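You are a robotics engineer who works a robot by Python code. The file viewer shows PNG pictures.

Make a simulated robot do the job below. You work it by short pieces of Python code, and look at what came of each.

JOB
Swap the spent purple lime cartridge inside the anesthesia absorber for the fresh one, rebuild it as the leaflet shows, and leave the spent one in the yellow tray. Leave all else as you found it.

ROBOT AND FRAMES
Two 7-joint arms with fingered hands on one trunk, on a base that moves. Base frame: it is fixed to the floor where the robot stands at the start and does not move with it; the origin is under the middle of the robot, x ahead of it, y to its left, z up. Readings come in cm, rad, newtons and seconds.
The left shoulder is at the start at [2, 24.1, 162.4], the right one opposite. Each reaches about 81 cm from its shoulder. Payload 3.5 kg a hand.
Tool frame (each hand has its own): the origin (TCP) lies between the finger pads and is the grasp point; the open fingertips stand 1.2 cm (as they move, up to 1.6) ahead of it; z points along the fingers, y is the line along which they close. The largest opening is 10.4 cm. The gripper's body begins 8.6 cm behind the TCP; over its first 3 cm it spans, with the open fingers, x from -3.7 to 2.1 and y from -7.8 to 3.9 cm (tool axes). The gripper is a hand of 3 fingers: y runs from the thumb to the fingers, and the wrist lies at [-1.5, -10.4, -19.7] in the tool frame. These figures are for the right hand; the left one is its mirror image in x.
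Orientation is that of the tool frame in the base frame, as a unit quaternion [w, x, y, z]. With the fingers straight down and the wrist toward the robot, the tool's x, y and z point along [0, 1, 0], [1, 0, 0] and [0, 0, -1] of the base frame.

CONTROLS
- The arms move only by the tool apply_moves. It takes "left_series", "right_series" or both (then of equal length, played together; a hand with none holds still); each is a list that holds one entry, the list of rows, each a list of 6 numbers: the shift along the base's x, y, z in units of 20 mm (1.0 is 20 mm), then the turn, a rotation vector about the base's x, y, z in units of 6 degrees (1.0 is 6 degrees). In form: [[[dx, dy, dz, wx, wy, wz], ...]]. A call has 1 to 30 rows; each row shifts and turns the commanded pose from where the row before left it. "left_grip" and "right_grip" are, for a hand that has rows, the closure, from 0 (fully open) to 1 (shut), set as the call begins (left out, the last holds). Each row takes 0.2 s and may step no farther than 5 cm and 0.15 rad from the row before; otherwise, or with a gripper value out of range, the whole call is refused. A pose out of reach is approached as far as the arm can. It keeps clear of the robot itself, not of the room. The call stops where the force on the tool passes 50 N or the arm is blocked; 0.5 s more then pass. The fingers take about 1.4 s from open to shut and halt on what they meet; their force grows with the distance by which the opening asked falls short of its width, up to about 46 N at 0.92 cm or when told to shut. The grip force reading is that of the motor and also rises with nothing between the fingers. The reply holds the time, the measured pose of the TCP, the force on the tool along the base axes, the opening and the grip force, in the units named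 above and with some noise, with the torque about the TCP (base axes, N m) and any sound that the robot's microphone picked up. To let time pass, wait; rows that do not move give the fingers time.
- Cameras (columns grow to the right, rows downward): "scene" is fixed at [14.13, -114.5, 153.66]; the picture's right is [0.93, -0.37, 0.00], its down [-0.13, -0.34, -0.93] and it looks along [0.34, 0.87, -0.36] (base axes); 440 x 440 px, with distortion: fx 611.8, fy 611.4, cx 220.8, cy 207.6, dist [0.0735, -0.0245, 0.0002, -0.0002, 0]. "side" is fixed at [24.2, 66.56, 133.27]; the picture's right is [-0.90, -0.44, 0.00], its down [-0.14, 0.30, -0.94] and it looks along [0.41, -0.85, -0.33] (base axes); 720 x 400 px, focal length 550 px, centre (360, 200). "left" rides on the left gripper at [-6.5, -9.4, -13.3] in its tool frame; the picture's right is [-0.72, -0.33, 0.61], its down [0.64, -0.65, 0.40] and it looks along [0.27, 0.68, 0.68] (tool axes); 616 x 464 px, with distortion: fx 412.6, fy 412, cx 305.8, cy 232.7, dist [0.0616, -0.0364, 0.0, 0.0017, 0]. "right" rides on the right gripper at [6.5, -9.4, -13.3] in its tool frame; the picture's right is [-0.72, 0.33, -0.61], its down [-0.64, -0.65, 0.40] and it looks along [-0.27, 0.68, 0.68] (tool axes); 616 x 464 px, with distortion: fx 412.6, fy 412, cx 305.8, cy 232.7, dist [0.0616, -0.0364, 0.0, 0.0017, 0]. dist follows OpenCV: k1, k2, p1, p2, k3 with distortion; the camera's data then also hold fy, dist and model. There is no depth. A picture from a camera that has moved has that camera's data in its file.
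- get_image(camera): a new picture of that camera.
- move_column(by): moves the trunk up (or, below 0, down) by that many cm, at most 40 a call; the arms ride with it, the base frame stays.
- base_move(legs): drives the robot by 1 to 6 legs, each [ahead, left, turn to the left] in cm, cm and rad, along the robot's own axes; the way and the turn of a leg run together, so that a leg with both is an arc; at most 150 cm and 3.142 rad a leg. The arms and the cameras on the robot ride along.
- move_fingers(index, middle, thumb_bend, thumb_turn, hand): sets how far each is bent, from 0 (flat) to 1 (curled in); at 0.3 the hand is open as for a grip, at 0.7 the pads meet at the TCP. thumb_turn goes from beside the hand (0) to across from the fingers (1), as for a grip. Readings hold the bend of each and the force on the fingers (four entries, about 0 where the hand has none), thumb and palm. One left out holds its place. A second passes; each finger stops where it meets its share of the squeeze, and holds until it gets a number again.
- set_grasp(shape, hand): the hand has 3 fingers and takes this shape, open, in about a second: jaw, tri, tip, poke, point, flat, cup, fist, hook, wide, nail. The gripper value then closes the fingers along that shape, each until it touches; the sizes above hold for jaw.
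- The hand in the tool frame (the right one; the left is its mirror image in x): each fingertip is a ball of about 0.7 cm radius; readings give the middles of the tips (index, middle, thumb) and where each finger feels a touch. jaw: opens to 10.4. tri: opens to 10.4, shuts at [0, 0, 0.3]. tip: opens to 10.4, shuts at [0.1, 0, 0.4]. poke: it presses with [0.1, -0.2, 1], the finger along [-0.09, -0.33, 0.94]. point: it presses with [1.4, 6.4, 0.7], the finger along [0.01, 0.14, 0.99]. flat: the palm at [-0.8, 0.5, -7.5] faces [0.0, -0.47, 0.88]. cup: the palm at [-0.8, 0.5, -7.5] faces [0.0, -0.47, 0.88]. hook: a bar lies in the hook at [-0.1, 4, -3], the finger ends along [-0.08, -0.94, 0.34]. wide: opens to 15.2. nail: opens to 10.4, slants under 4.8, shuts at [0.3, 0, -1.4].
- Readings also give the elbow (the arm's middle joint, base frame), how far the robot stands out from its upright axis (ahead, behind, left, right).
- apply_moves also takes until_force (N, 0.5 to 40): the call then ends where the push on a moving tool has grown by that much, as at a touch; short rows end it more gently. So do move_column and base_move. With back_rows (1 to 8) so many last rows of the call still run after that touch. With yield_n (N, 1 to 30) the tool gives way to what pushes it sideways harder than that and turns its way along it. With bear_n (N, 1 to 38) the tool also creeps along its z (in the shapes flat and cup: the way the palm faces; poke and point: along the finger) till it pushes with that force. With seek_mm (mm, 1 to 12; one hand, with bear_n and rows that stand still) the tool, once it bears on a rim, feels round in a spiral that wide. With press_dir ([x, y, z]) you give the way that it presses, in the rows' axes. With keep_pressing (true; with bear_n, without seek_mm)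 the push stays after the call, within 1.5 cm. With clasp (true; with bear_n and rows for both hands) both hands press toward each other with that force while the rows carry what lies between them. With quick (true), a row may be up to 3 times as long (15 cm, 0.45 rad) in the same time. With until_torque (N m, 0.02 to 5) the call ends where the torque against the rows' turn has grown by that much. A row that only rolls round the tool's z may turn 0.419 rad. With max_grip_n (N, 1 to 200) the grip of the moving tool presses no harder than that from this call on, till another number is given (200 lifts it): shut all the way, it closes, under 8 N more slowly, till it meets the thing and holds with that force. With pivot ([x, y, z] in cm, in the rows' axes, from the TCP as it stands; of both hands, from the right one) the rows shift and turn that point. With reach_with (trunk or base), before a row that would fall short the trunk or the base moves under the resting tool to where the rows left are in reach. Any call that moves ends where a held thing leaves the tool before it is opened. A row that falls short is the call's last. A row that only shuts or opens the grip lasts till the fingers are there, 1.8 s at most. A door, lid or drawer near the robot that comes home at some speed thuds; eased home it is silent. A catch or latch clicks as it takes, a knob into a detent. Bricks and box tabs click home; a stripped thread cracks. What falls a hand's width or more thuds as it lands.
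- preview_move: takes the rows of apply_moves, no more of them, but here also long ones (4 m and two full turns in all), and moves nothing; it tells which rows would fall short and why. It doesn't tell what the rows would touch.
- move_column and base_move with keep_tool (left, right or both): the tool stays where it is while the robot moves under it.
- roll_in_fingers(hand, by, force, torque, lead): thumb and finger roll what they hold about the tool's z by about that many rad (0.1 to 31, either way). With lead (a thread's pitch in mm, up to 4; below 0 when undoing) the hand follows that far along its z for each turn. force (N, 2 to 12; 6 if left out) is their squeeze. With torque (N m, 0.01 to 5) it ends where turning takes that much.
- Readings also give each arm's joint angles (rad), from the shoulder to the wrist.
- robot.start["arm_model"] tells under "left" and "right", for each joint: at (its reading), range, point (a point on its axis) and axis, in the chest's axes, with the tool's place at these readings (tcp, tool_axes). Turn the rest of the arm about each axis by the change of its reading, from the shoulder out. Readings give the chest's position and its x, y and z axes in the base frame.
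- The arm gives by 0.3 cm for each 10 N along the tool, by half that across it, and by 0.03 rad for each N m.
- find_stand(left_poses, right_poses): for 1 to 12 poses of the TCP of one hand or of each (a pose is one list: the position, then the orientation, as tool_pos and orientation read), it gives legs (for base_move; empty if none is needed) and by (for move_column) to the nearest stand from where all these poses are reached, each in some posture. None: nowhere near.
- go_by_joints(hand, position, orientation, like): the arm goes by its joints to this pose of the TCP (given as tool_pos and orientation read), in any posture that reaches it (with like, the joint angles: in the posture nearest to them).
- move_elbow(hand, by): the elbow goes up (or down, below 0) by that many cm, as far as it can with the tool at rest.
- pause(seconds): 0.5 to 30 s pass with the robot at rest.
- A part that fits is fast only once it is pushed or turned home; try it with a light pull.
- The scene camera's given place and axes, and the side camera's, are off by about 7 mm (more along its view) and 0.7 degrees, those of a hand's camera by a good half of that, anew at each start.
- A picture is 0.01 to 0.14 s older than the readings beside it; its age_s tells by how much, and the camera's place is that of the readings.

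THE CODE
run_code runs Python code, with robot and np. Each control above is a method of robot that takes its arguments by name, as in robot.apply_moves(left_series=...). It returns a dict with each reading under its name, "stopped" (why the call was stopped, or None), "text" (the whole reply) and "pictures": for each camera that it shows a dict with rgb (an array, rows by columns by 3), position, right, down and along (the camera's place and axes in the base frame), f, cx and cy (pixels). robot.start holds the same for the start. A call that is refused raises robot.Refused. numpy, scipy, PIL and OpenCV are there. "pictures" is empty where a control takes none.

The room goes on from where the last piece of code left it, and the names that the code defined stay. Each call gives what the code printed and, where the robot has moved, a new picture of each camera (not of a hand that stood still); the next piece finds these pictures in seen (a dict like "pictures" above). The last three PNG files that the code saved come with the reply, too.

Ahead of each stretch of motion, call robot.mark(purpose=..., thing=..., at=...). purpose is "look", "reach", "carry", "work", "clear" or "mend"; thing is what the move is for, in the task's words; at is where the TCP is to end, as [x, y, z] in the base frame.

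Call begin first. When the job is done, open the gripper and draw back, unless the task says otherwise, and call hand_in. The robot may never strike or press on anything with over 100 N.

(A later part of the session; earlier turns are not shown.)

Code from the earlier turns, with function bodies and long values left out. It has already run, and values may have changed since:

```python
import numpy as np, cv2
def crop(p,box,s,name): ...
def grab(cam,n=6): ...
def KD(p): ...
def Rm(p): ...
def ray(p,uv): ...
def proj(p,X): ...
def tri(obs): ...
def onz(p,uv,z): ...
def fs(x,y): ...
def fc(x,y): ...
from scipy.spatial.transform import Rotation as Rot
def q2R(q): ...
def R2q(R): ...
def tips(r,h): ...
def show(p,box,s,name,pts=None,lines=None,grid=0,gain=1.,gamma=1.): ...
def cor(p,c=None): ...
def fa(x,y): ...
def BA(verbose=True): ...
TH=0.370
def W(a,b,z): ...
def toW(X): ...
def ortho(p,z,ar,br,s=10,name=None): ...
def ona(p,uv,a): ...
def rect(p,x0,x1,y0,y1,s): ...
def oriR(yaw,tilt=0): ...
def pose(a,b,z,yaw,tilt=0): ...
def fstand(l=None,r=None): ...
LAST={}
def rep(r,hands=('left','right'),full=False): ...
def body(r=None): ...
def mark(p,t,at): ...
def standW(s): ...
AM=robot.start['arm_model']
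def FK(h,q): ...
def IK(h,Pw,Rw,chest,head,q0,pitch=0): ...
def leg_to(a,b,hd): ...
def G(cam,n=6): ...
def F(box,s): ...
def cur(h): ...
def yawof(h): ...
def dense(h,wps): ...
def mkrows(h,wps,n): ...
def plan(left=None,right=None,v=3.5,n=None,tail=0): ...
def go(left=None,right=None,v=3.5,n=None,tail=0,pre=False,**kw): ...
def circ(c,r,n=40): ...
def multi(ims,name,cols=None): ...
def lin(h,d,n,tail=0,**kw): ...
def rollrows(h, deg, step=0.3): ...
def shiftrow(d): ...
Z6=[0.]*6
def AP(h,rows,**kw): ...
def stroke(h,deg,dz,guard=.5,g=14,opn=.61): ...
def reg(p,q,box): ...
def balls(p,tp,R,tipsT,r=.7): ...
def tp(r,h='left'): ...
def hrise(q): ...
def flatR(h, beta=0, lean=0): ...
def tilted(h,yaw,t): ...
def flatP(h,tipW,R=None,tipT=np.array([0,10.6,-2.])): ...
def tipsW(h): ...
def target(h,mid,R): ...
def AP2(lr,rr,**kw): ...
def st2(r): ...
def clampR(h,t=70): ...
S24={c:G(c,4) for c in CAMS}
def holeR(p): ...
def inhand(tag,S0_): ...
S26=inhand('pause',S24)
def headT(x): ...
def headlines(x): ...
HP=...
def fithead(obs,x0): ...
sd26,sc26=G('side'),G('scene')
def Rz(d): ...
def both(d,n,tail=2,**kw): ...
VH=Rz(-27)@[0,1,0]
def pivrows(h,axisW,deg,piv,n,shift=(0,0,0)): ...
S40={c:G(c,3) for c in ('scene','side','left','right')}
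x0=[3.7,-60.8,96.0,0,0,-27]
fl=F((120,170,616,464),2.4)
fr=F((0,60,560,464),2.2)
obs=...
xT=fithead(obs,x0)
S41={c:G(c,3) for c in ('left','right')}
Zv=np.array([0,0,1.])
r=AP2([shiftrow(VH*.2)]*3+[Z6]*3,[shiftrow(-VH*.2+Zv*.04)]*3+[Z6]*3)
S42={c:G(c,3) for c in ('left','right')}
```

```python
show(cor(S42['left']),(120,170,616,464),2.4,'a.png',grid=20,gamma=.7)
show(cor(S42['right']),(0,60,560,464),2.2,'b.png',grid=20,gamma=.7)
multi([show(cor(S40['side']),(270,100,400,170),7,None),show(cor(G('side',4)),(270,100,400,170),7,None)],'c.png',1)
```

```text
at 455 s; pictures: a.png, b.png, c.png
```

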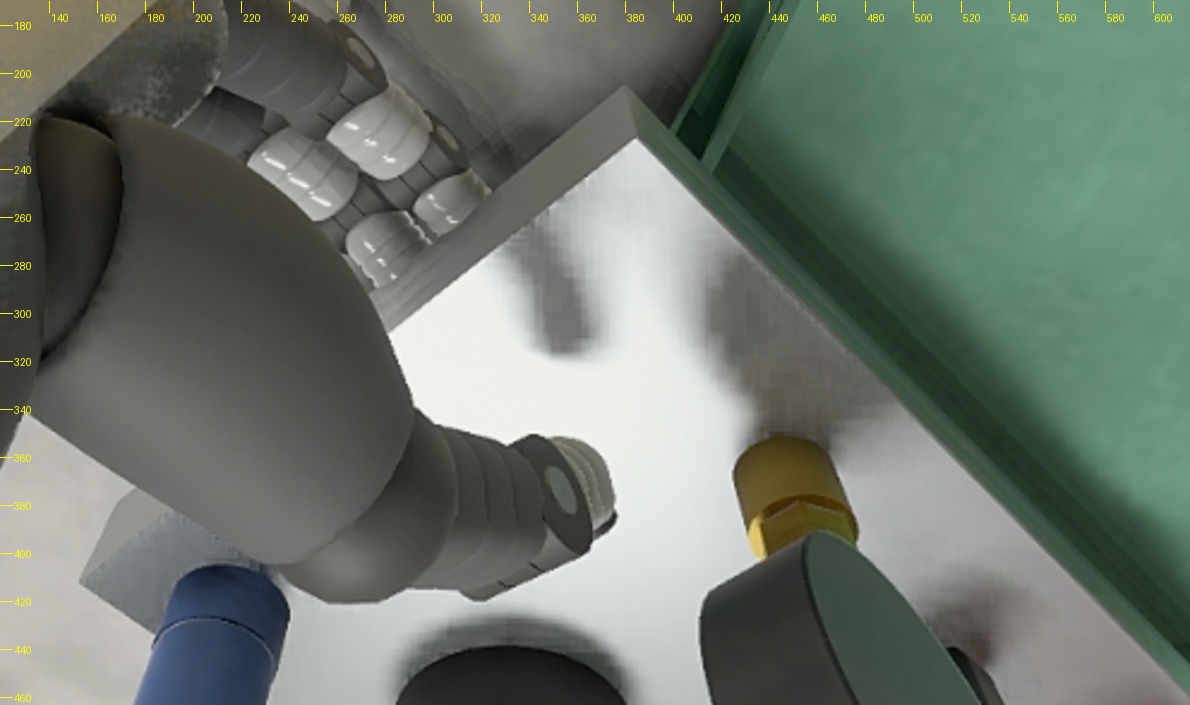

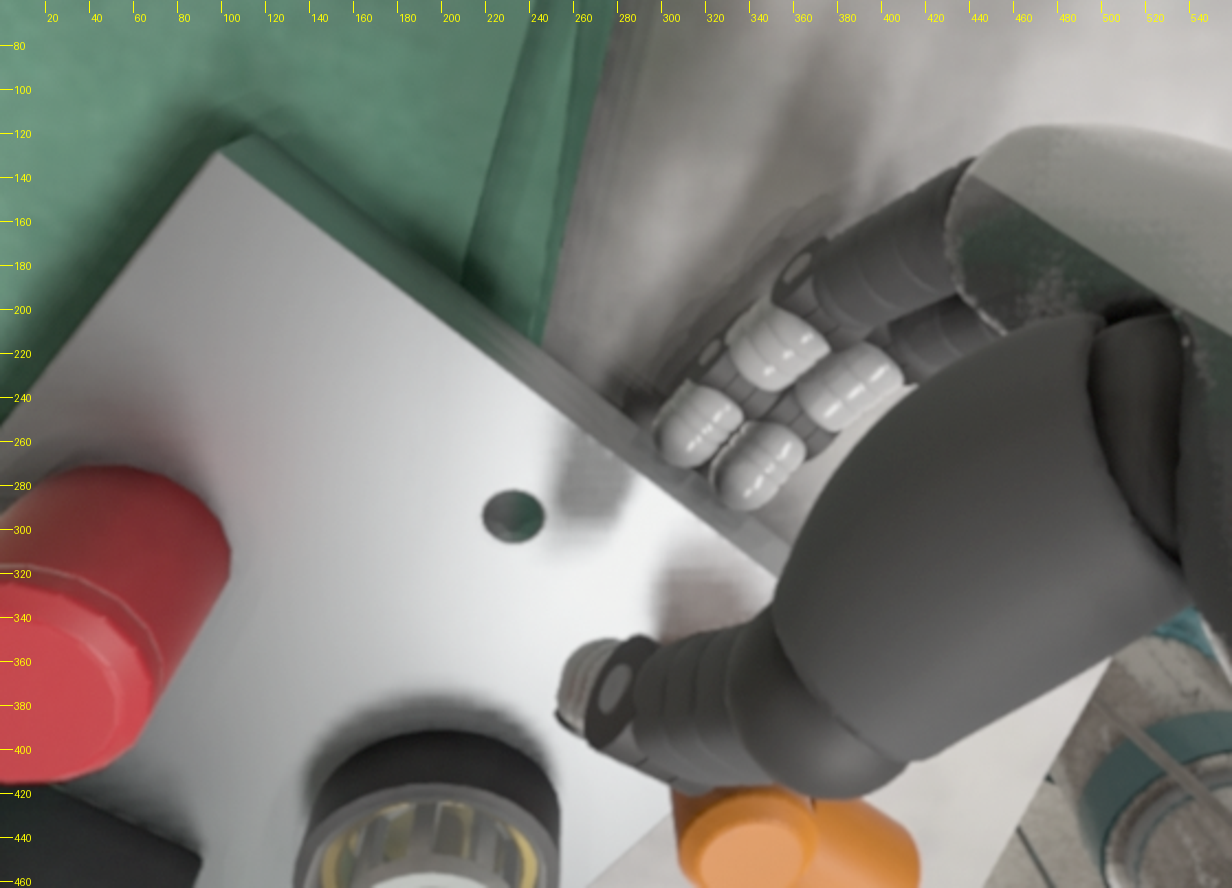

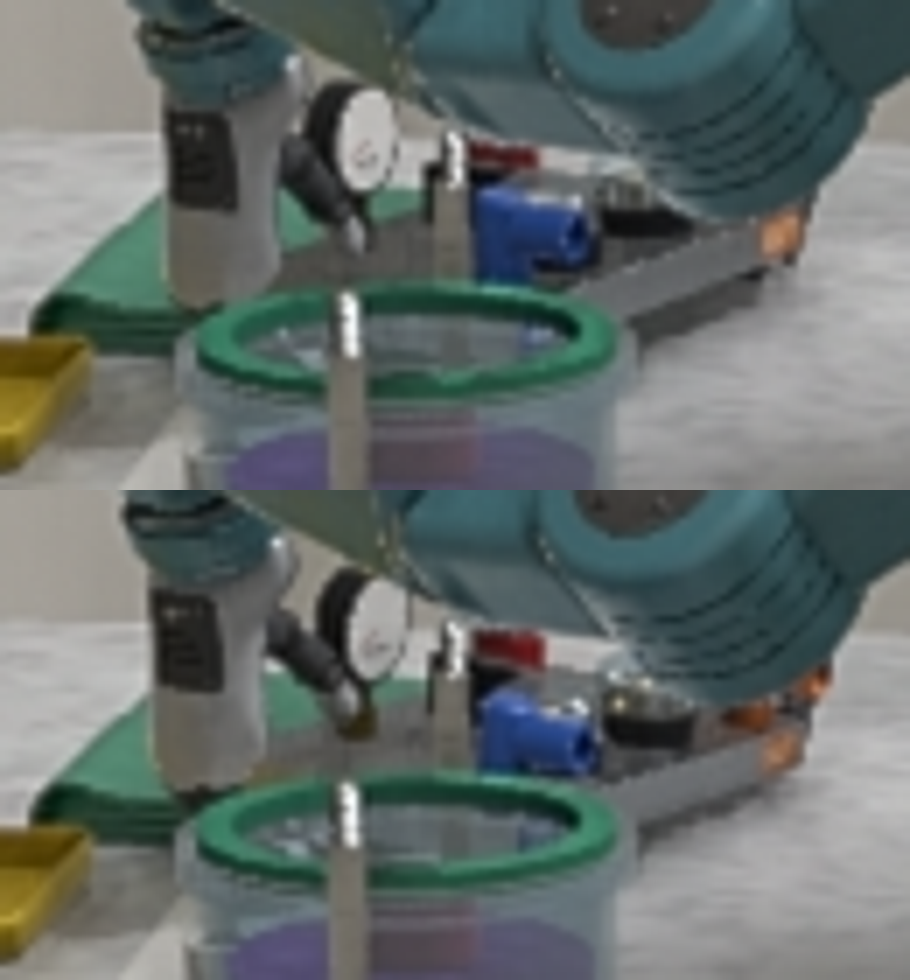

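```python
obs=[(S42['left'],'BLt',fl(637,139)),(S42['left'],'BLb',fl(626,86)),(S42['left'],'FLt',fl(80,582)),(S42['left'],'FLb',fl(117,508)),
(S42['right'],'BRt',fr(218,151)),(S42['right'],'BRb',fr(256,132)),(S42['right'],'hR',fr(513,516))]
xT2=fithead(obs,x0)
for k in HP: print(k,toW(headT(xT2)(np.array(HP[k],float))[0]))
for h,s in (('left',1),('right',-1)):
    T=tipsW(h)-xT2[:3]; Rr=Rot.from_rotvec(np.radians(xT2[3:])).as_matrix()
    print(h,T@Rr,(cur(h)[0]-xT2[:3])@Rr)
print(Rot.from_rotvec(np.radians(xT2[3:])).as_euler('ZYX',degrees=True))
sdn=cor(G('side',4))
show(sdn,(270,100,400,170),9,'c.png',lines=headlines(xT2))
ortho(cor(S42['right']),93.9,(-8,16),(-80,-56),30,'a.png')
```

```text
head [  3.55 -60.59  96.05   0.22  -5.45 -25.64] res [ 0.6 -1.   0.   0.2 -0.3  0.8 -0.  -0.4 -1.6  1.4  0.4  0.2  2.2 -1.6]
BLt [ 15.86 -52.17  97.05]
BLb [ 16.05 -52.21  94.98]
FLt [  2.4  -45.69  95.69]
FLb [  2.59 -45.72  93.61]
BRt [  4.69 -75.49  96.41]
BRb [  4.88 -75.52  94.34]
FRt [ -8.77 -69.    95.05]
FRb [ -8.57 -69.04  92.98]
hR [ -1.14 -70.37  95.78]
hL [  8.23 -50.8   96.32]
left [[ 3.62 12.58 -2.66]
 [ 1.87 12.64 -2.58]
 [ 3.37 10.02  2.18]] [ 3.22 11.65 -0.1 ]
right [[ -1.98 -13.7   -2.02]
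 [ -3.71 -13.73  -2.07]
 [ -2.12 -10.78   2.78]] [ -2.39 -12.51   0.5 ]
[-25.72  -5.22   1.42]
at 455 s; pictures: c.png, a.png
```

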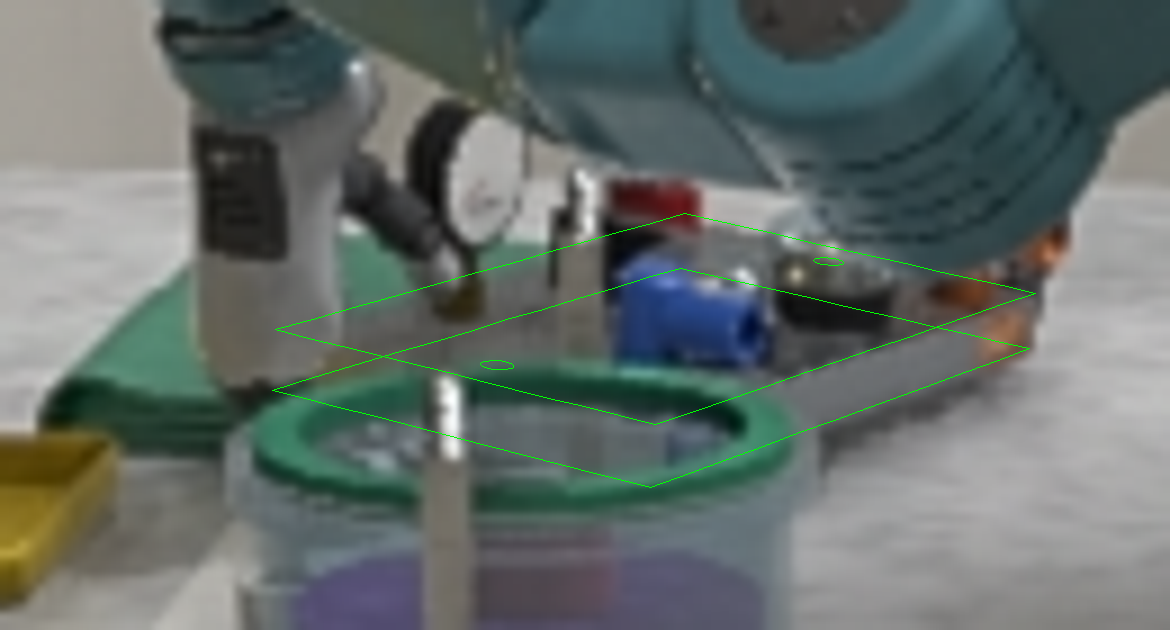

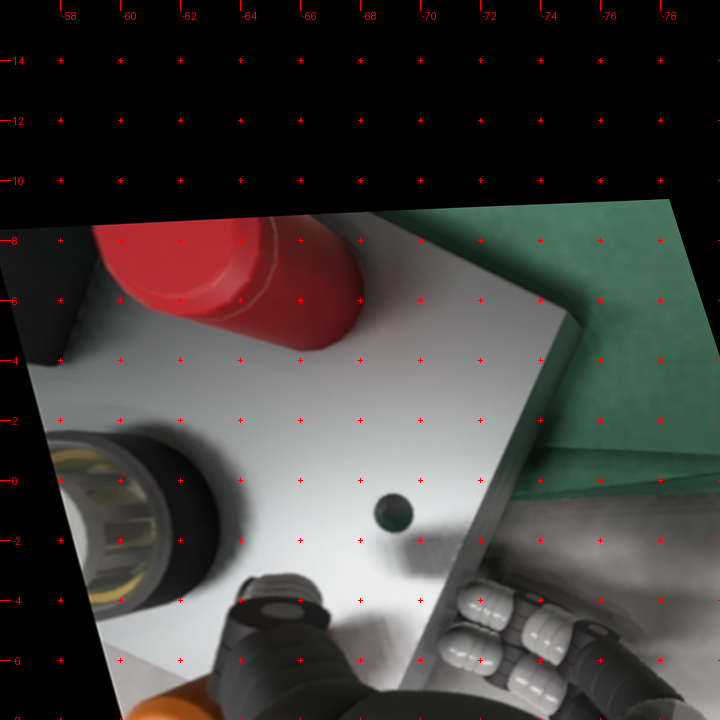

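```python
mark('clear','head of the absorber',W(12.5,-49.5,99.5))
lr=[shiftrow(VH*.15-Zv*.06)]*3+[shiftrow(VH*.18)]*5+[shiftrow(VH*.25+Zv*.25),shiftrow(VH*.25+Zv*.5),shiftrow(VH*.2+Zv*.8),shiftrow(VH*.15+Zv*.9),shiftrow(VH*.1+Zv*.6)]
rr=[shiftrow(-VH*.2+Zv*.04)]*3+[shiftrow(-VH*.15+Zv*.06)]*5+[shiftrow(-VH*.2+Zv*.3),shiftrow(-VH*.2+Zv*.5),shiftrow(-VH*.2+Zv*.8),shiftrow(-VH*.15+Zv*.9),shiftrow(-VH*.1+Zv*.6)]
r=AP2(lr,rr)
print(r['left_finger forces'],r['right_finger forces'])
S43={c:G(c,3) for c in ('left','right','side')}
show(cor(S43['left']),(120,170,616,464),2.4,'a.png',grid=20,gamma=.7)
show(cor(S43['right']),(0,60,560,464),2.2,'b.png',grid=20,gamma=.7)
show(cor(S43['side']),(270,100,400,170),9,'c.png')
```

```text
t457.6  {}
   left [ 12.5  -49.24  99.5 ] z [-0.38 -0.78 -0.5 ] F [ 0.06 -0.13  0.9 ] ff [0.1, 0.0] tips [ 13.55 -48.59  96.81] [ 11.92 -47.82  96.85] touch
   right [ -5.24 -72.66  99.56] z [ 0.39  0.77 -0.5 ] F [0.25 0.65 0.7 ] ff [0.0, 0.0] tips [ -5.13 -73.93  96.94] [ -6.66 -73.05  96.91] touch
[0.1, 0.0, 0.0, 0.0, 0.0, 0.1] [0.0, 0.0, 0.1, 0.0, 0.0, 0.0]
at 458 s; pictures: scene, right, left, side, a.png, b.png, c.png
```

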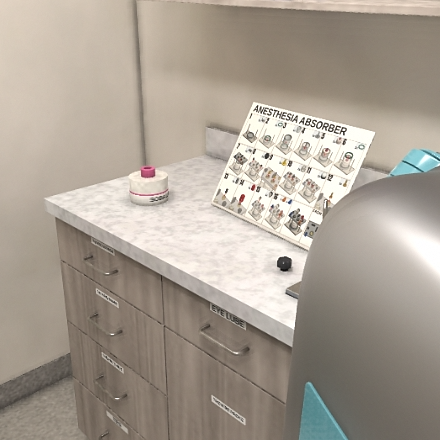

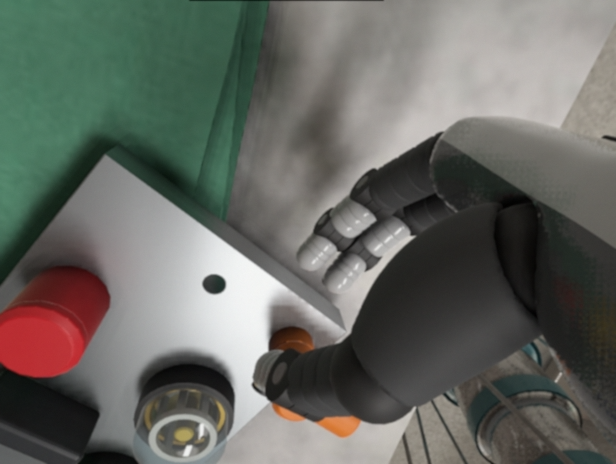

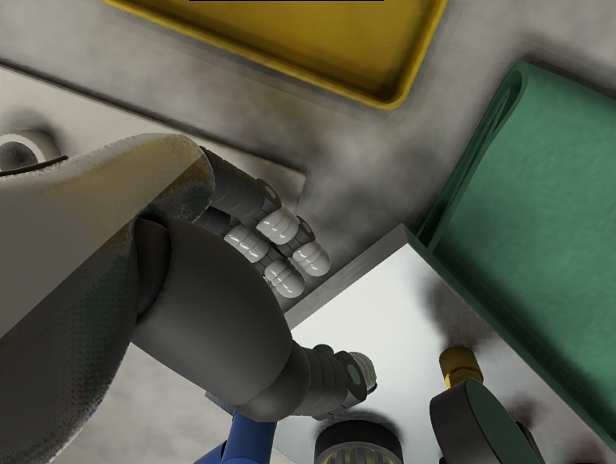

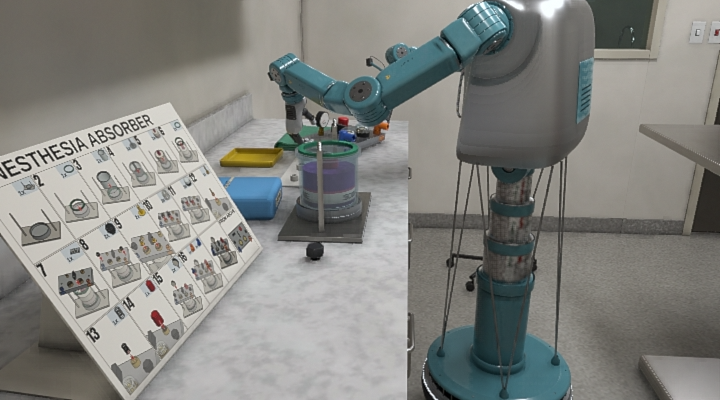

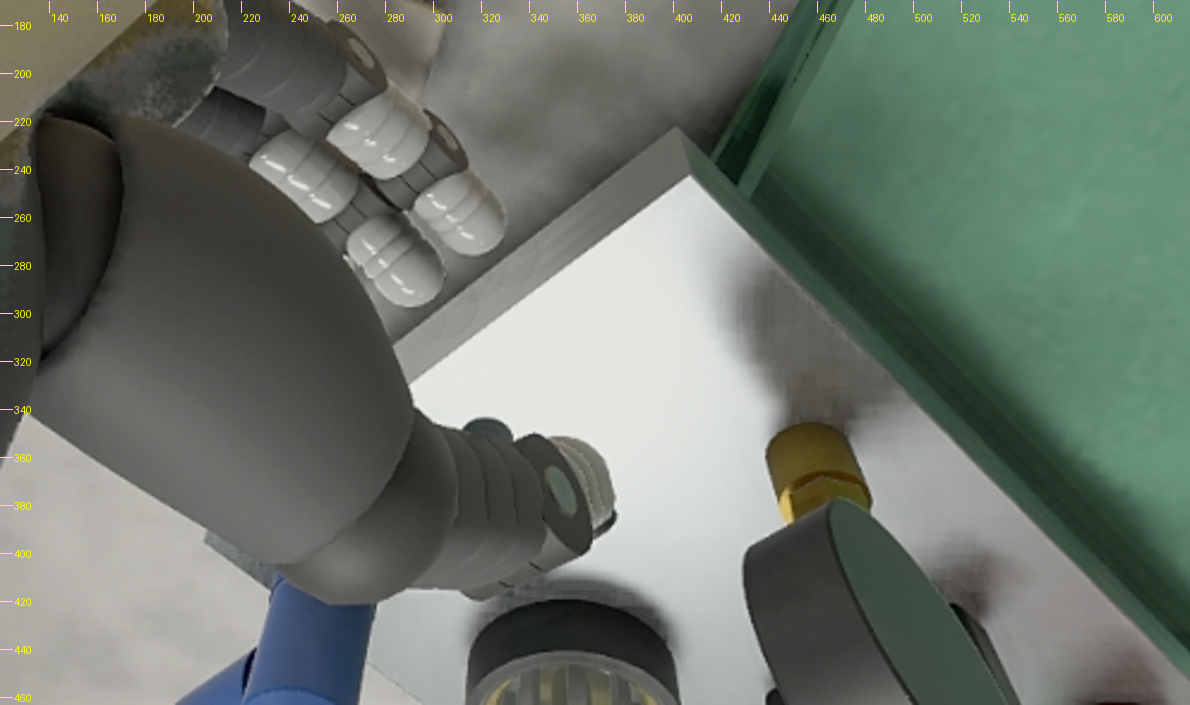

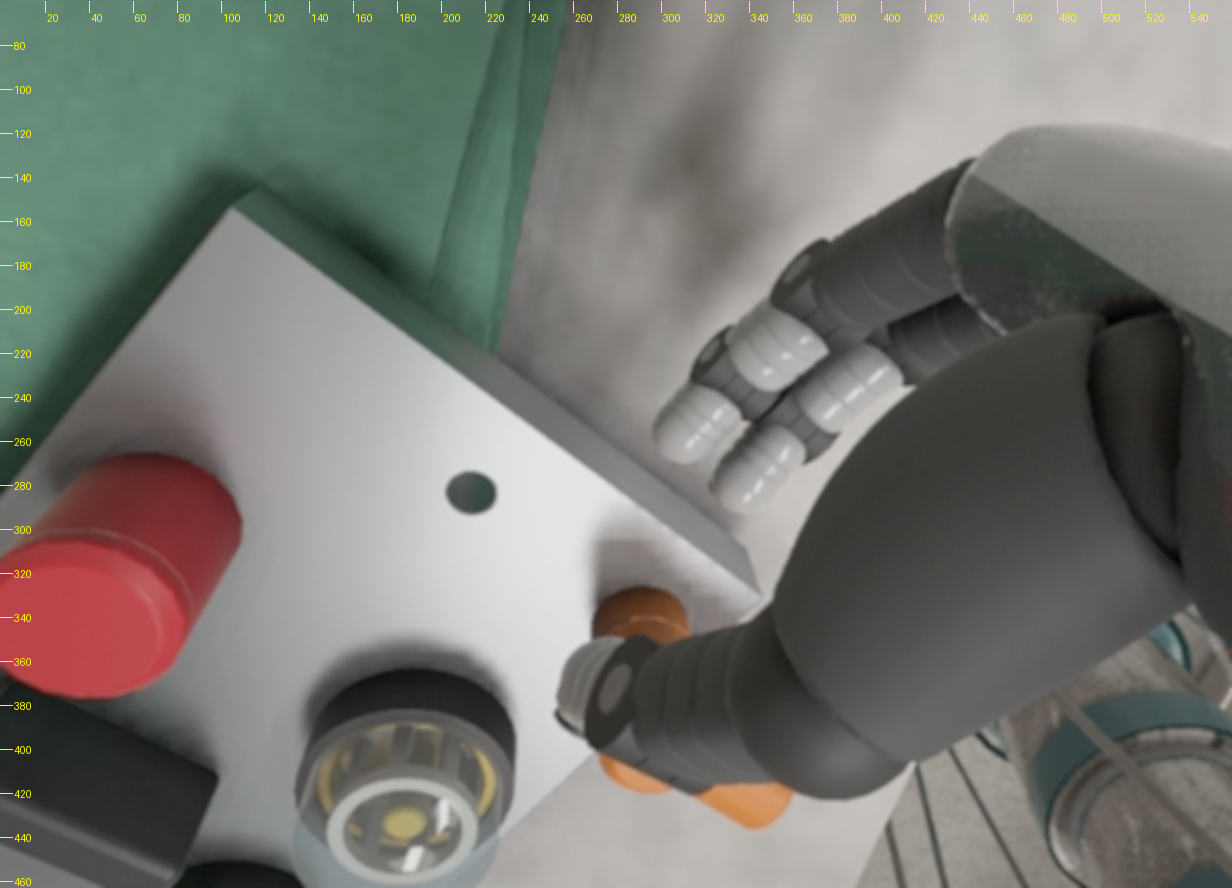

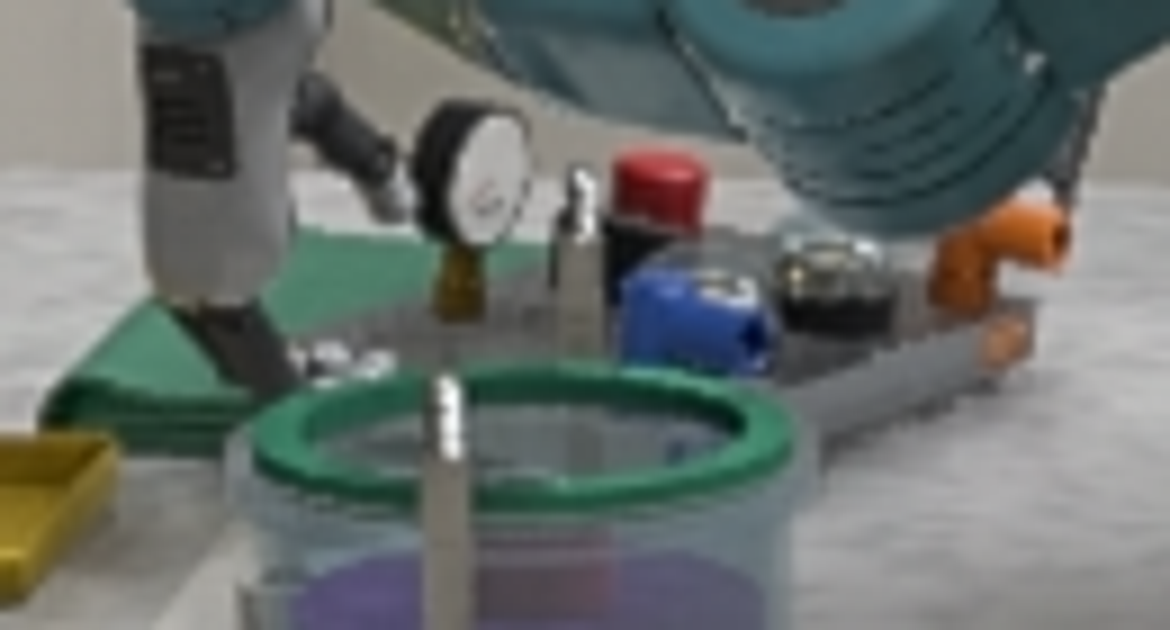

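```python
obs=[(S43['left'],'BLt',fl(690,176)),(S43['left'],'BLb',fl(678,127)),(S43['left'],'FLt',fl(204,541)),
(S43['right'],'BRt',fr(232,207)),(S43['right'],'BRb',fr(262,186)),(S43['right'],'hR',fr(471,492)),(S43['right'],'FRt',fr(763,597)),(S43['right'],'FRb',fr(743,542))]
xT3=fithead(obs,x0)
for k in HP: print(k,toW(headT(xT3)(np.array(HP[k],float))[0]))
print(Rot.from_rotvec(np.radians(xT3[3:])).as_euler('ZYX',degrees=True))
show(cor(S43['side']),(270,100,400,170),9,'c.png',lines=headlines(xT3))
multi([show(cor(S43['left']),(120,140,616,464),1.8,None,lines=headlines(xT3),gamma=.7),show(cor(S43['right']),(0,100,496,424),1.8,None,lines=headlines(xT3),gamma=.7)],'a.png',1)
```

```text
head [  3.53 -60.63  95.94   0.03  -6.82 -26.11] res [ 0.4  0.2 -0.3  0.9 -2.3 -1.4 -0.7 -0.1 -0.4 -1.4  1.6 -1.3 -1.  -0.9  0.9  2.5]
BLt [ 15.89 -52.32  97.15]
BLb [ 16.13 -52.37  95.09]
FLt [  2.53 -45.73  95.43]
FLb [  2.77 -45.78  93.37]
BRt [  4.54 -75.54  96.45]
BRb [  4.78 -75.59  94.38]
FRt [ -8.82 -68.95  94.73]
FRb [ -8.59 -69.01  92.67]
hR [ -1.23 -70.38  95.65]
hL [  8.3  -50.89  96.24]
[-26.23  -6.58   1.57]
at 458 s; pictures: c.png, a.png
```

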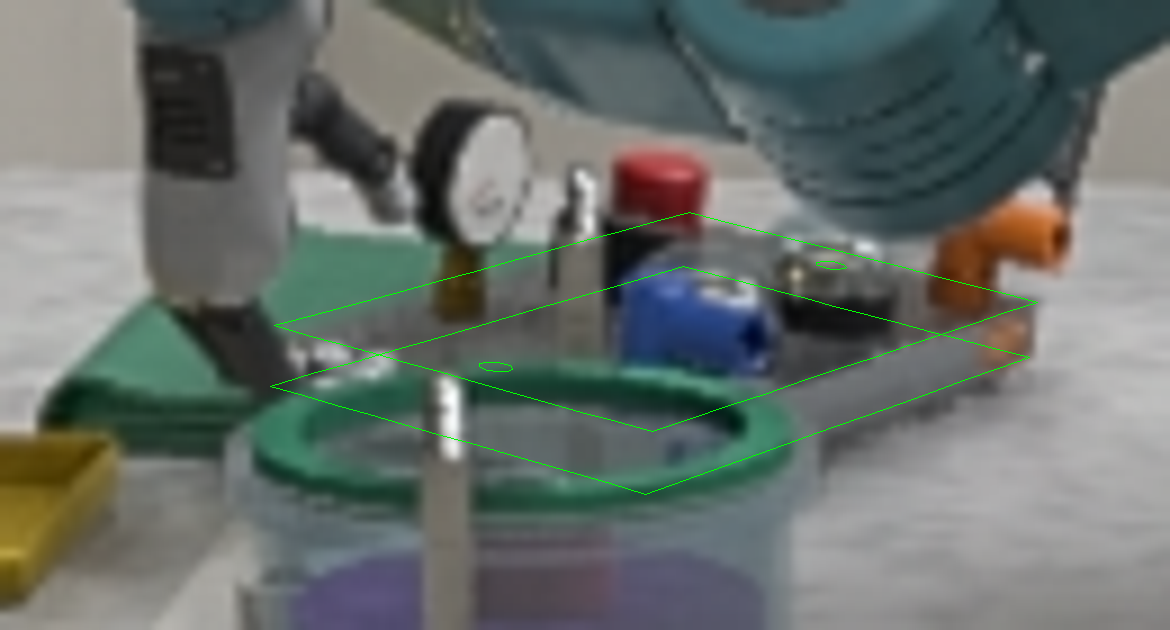

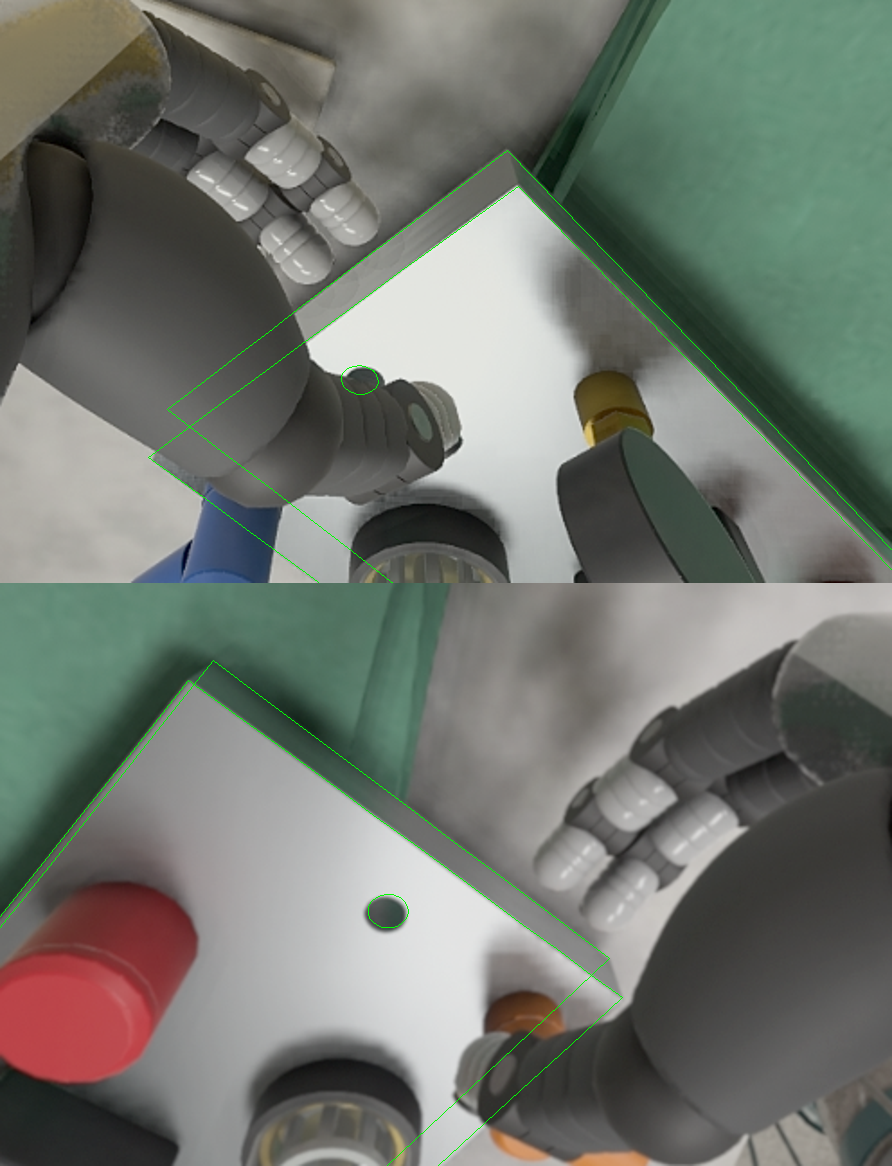

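```python
sd43=G('side',10)
show(cor(sd43),(285,130,375,230),10,'a.png',grid=10)
print([k for k in S24],[k for k in S26])
multi([show(S26['left'],(0,0,616,464),1.2,None,gamma=.7),show(S26['right'],(0,0,616,464),1.2,None,gamma=.7)],'b.png',2)
show(sc26,(290,170,400,320),7,'c.png',grid=10)
```

```text
['scene', 'side', 'left', 'right'] ['left', 'right']
at 458 s; pictures: a.png, b.png, c.png
```

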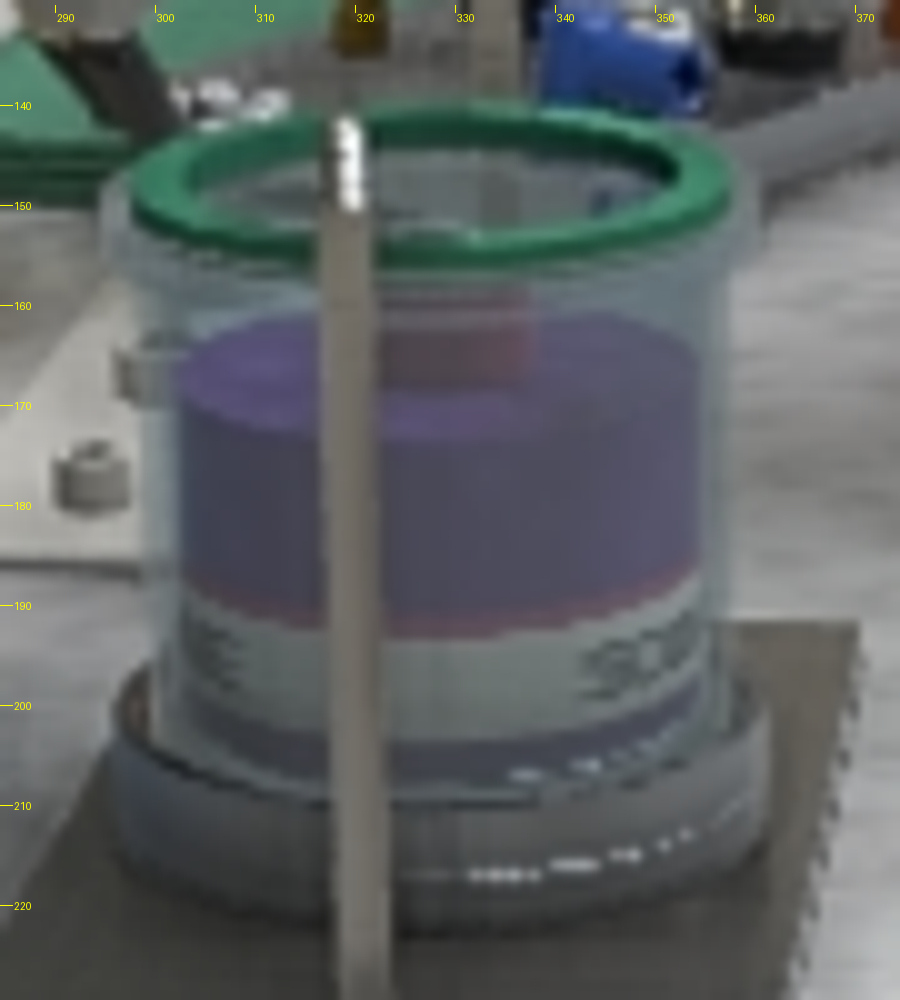

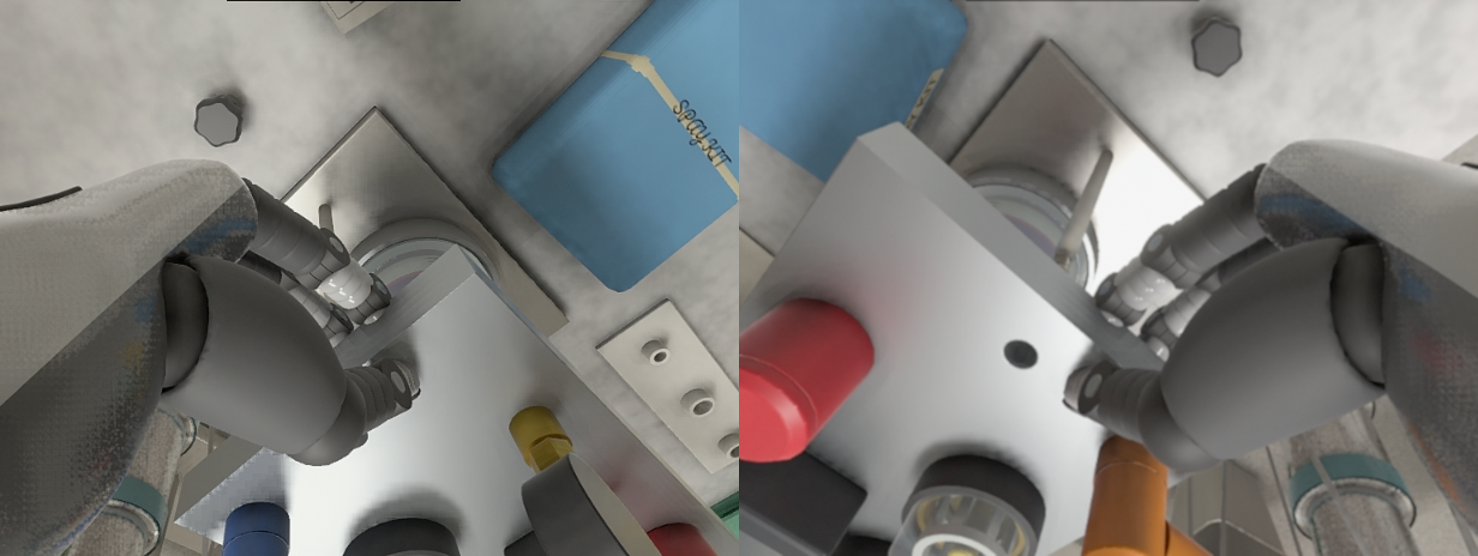

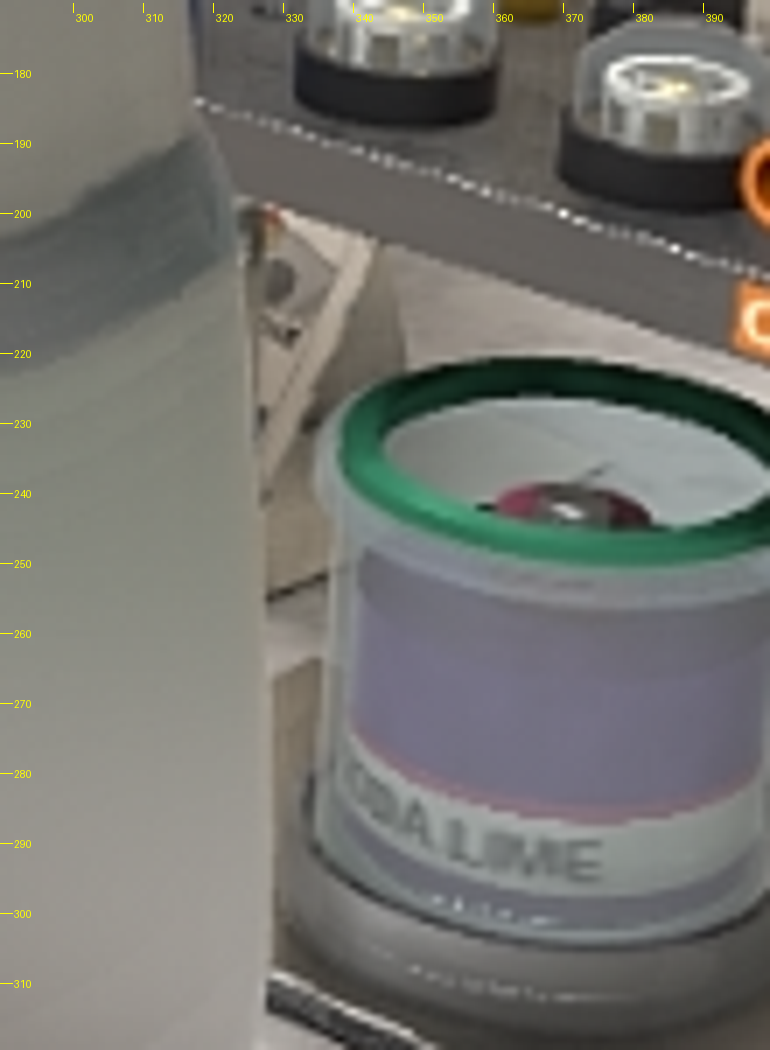

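```python
sdc=cor(sd43); 
print(sc26.keys(), sc26.get('cam'))
scc=cor(sc26)
def dep(p,X): return (X-p['position'])@p['along']
Cw=np.array([0.2,-0.22])
for nm,p,z,u0,u1 in (('gasket out',sdc,106.4,297.6,357.5),('gasket in',sdc,106.4,303.2,352.2),('collar',sdc,105.5,294.4,360.4),('can',sdc,103,298,357.3),('cart',sdc,102,302.2,354.4),('knob',sdc,103,319,337.3),('base ring',sdc,94.5,295.8,361)):
    d=dep(p,W(*Cw,z)); print(nm,'dia %.2f'%((u1-u0)*d/550), 'centre px',(u0+u1)/2,proj(p,W(*Cw,z))[0])
def torus_sil(p,c,R,r,n=60,m=24):
    t=np.linspace(0,2*np.pi,n); s=np.linspace(0,2*np.pi,m)
    return [np.array([W(c[0]+(R+r*np.cos(y))*np.cos(x),c[1]+(R+r*np.cos(y))*np.sin(x),c[2]+r*np.sin(y)) for x in t]) for y in s[:-1:6]]
ln=torus_sil(sdc,(0.2,-0.22,106.45),5.35,.5)+[circ((0.2,-.22,106.3),6.45),circ((0.2,-.22,105.2),6.45),circ((0.2,-.22,102.4),5.15),circ((0.2,-.22,95.4),5.15),circ((0.2,-.22,104.8),1.75),circ((0.2,-.22,102.4),1.75)]
show(sdc,(285,130,375,230),10,'a.png',lines=ln)
show(scc,(320,205,430,320),9,'b.png',lines=ln)
show(scc,(320,205,430,320),9,'c.png',grid=10)
```

```text
dict_keys(['position', 'right', 'down', 'along', 'f', 'cx', 'cy', 'fy', 'dist', 'model', 'age_s', 'rgb', 'cam']) scene
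gasket out dia 12.12 centre px 327.55 [327.18 149.23]
gasket in dia 9.92 centre px 327.7 [327.18 149.23]
collar dia 13.39 centre px 327.4 [327.27 153.55]
can dia 12.12 centre px 327.65 [327.52 165.41]
cart dia 10.70 centre px 328.29999999999995 [327.62 170.11]
knob dia 3.74 centre px 328.15 [327.52 165.41]
base ring dia 13.66 centre px 328.4 [328.33 204.48]
at 458 s; pictures: a.png, b.png, c.png
```

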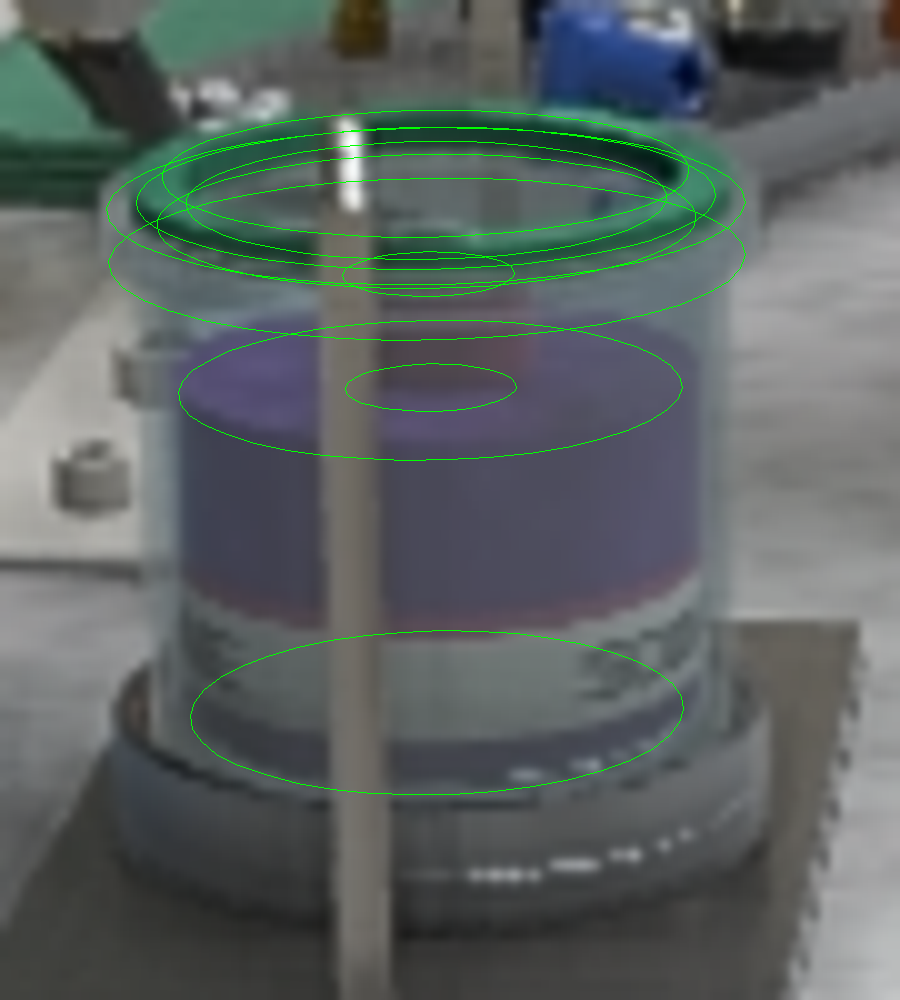

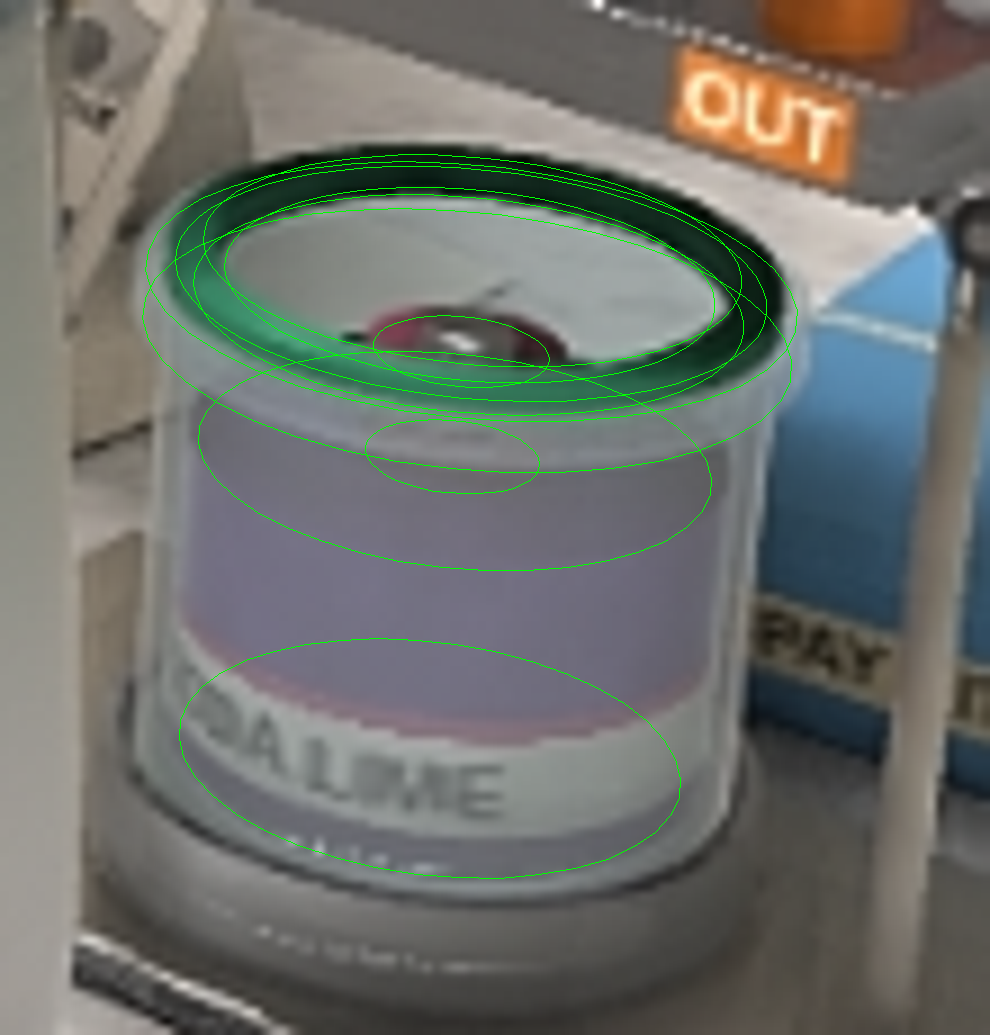

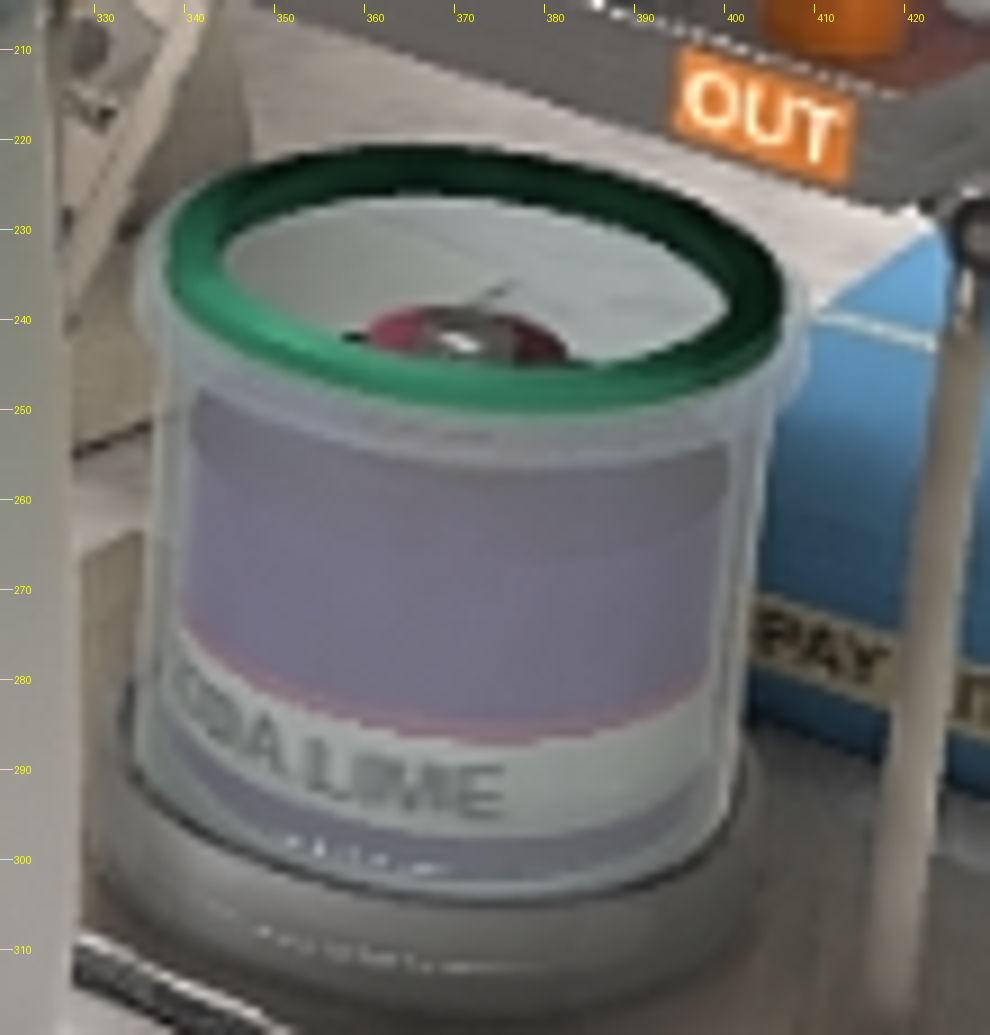

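```python
def chest_at(a,b,hd,z,fw=2.0):
    c=W(a,b,z); h=TH+np.radians(hd); return c+fw*np.array([np.cos(h),np.sin(h),0])*0+0*c, h
print(np.array(AM['left']['range']).T); print(np.array(AM['right']['range']).T)
print(robot.start['chest position'],robot.start['chest axes'])
qL=np.array(LAST['left_joint angles']); qR=np.array(LAST['right_joint angles'])
def tst(h,P,R,st,z=138,q0=None):
    hd=TH+np.radians(st[2]); ch=W(st[0],st[1],z)+1.3*np.array([np.cos(hd),np.sin(hd),0])
    q,e,el=IK(h,W(*P),R,ch,hd,(qL if h=='left' else qR)*.6 if q0 is None else q0,pitch=.035)
    print(h,P,'err %.2f'%e,np.round(q,2),'elbow',el); return q
S1=(-44.5,-13,22)
tst('left',(5.73,-.22,106.6),oriR(0,-25),S1)
tst('left',(3,2,118),oriR(0,-25),S1)
tst('left',(-6,26,116),oriR(10,-25),S1)
for y in (0,20,40): tst('right',(.2,-.22,104.3),oriR(y,-8),S1); tst('right',(.2,-.22,118),oriR(y,-8),S1)
for y in (-30,-10,10): tst('right',(27.7,-43,101),oriR(y,-8),S1)
tst('right',(-2,-28,120),oriR(20,-8),S1)
for st in ((-45,42,45),(-45,50,40),(-45,60,30)):
    for y in (40,60): tst('right',(3.8,75,100.5),oriR(y,-8),st)
```

```text
[[-1.15 -0.4  -2.57  0.03 -2.86 -2.01 -3.  ]
 [ 2.97  2.57  2.57  2.51  2.86  2.01  3.  ]]
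[[-1.15 -0.4  -2.57  0.03 -2.86 -2.01 -3.  ]
 [ 2.97  2.57  2.57  2.51  2.86  2.01  3.  ]]
[0.01, 0.07, 162.44] [[1.0, 0.0, -0.0003], [0.0, 1.0, 0.0], [0.0003, 0.0, 1.0]]
left (5.73, -0.22, 106.6) err 0.00 [ 0.7   0.14 -1.09  1.66 -0.12 -1.07  0.89] elbow [-32.76  19.44 115.01]
left (3, 2, 118) err 0.00 [ 0.91  0.24 -1.06  1.97  0.12 -1.38  0.87] elbow [-30.13  23.81 119.81]
left (-6, 26, 116) err 0.00 [ 0.48  0.84 -0.52  2.21  0.38 -1.1   0.7 ] elbow [-47.97  34.73 119.87]
right (0.2, -0.22, 104.3) err 0.00 [ 1.02  0.26 -1.45  1.79  0.24 -1.83  1.72] elbow [ -7.28 -29.14 121.76]
right (0.2, -0.22, 118) err 0.00 [ 1.75  0.25 -1.78  1.93  0.95 -1.74  2.05] elbow [ -3.11 -27.37 141.59]
right (0.2, -0.22, 104.3) err 0.00 [ 0.86  0.38 -1.27  1.91  0.14 -1.59  1.32] elbow [ -8.92 -33.75 118.82]
right (0.2, -0.22, 118) err 0.00 [ 1.54  0.43 -1.56  2.06  0.72 -1.64  1.63] elbow [ -2.24 -32.49 136.  ]
right (0.2, -0.22, 104.3) err 0.00 [ 0.84  0.5  -1.21  1.95  0.28 -1.29  1.  ] elbow [ -8.78 -37.61 119.34]
right (0.2, -0.22, 118) err 0.00 [ 1.32  0.55 -1.33  2.1   0.69 -1.45  1.16] elbow [ -3.05 -36.69 131.02]
right (27.7, -43, 101) err 0.00 [ 0.78  0.88 -0.81  1.16  0.35 -1.09  1.26] elbow [ -9.74 -48.54 124.02]
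right (27.7, -43, 101) err 0.00 [ 0.72  0.99 -0.79  1.19  0.56 -0.81  0.9 ] elbow [-11.21 -51.4  125.  ]
right (27.7, -43, 101) err 0.00 [ 0.7   1.02 -0.74  1.08  1.03 -0.6   0.22] elbow [-11.62 -52.22 125.47]
right (-2, -28, 120) err 3.42 [ 0.95  1.55 -0.84  2.51  1.07 -1.22  1.06] elbow [-18.03 -60.72 137.77]
right (3.8, 75, 100.5) err 0.00 [ 0.89  0.37 -1.14  1.44  0.2  -1.2   1.14] elbow [ -3.7   37.51 119.72]
right (3.8, 75, 100.5) err 0.00 [ 0.89  0.47 -1.12  1.45  0.44 -0.93  0.75] elbow [ -2.12  35.   120.47]
right (3.8, 75, 100.5) err 0.00 [ 0.79  0.49 -1.11  1.68  0.2  -1.23  1.1 ] elbow [ -4.01  37.47 118.58]
right (3.8, 75, 100.5) err 0.00 [ 0.81  0.59 -1.11  1.66  0.45 -0.94  0.72] elbow [ -2.66  34.99 119.96]
right (3.8, 75, 100.5) err 0.00 [ 0.73  0.58 -1.11  1.83  0.23 -1.16  0.99] elbow [ -7.31  37.52 118.26]
right (3.8, 75, 100.5) err 0.00 [ 0.78  0.67 -1.12  1.78  0.54 -0.88  0.58] elbow [ -6.16  35.37 120.2 ]
at 458 s; pictures: none, as the robot has not moved
```

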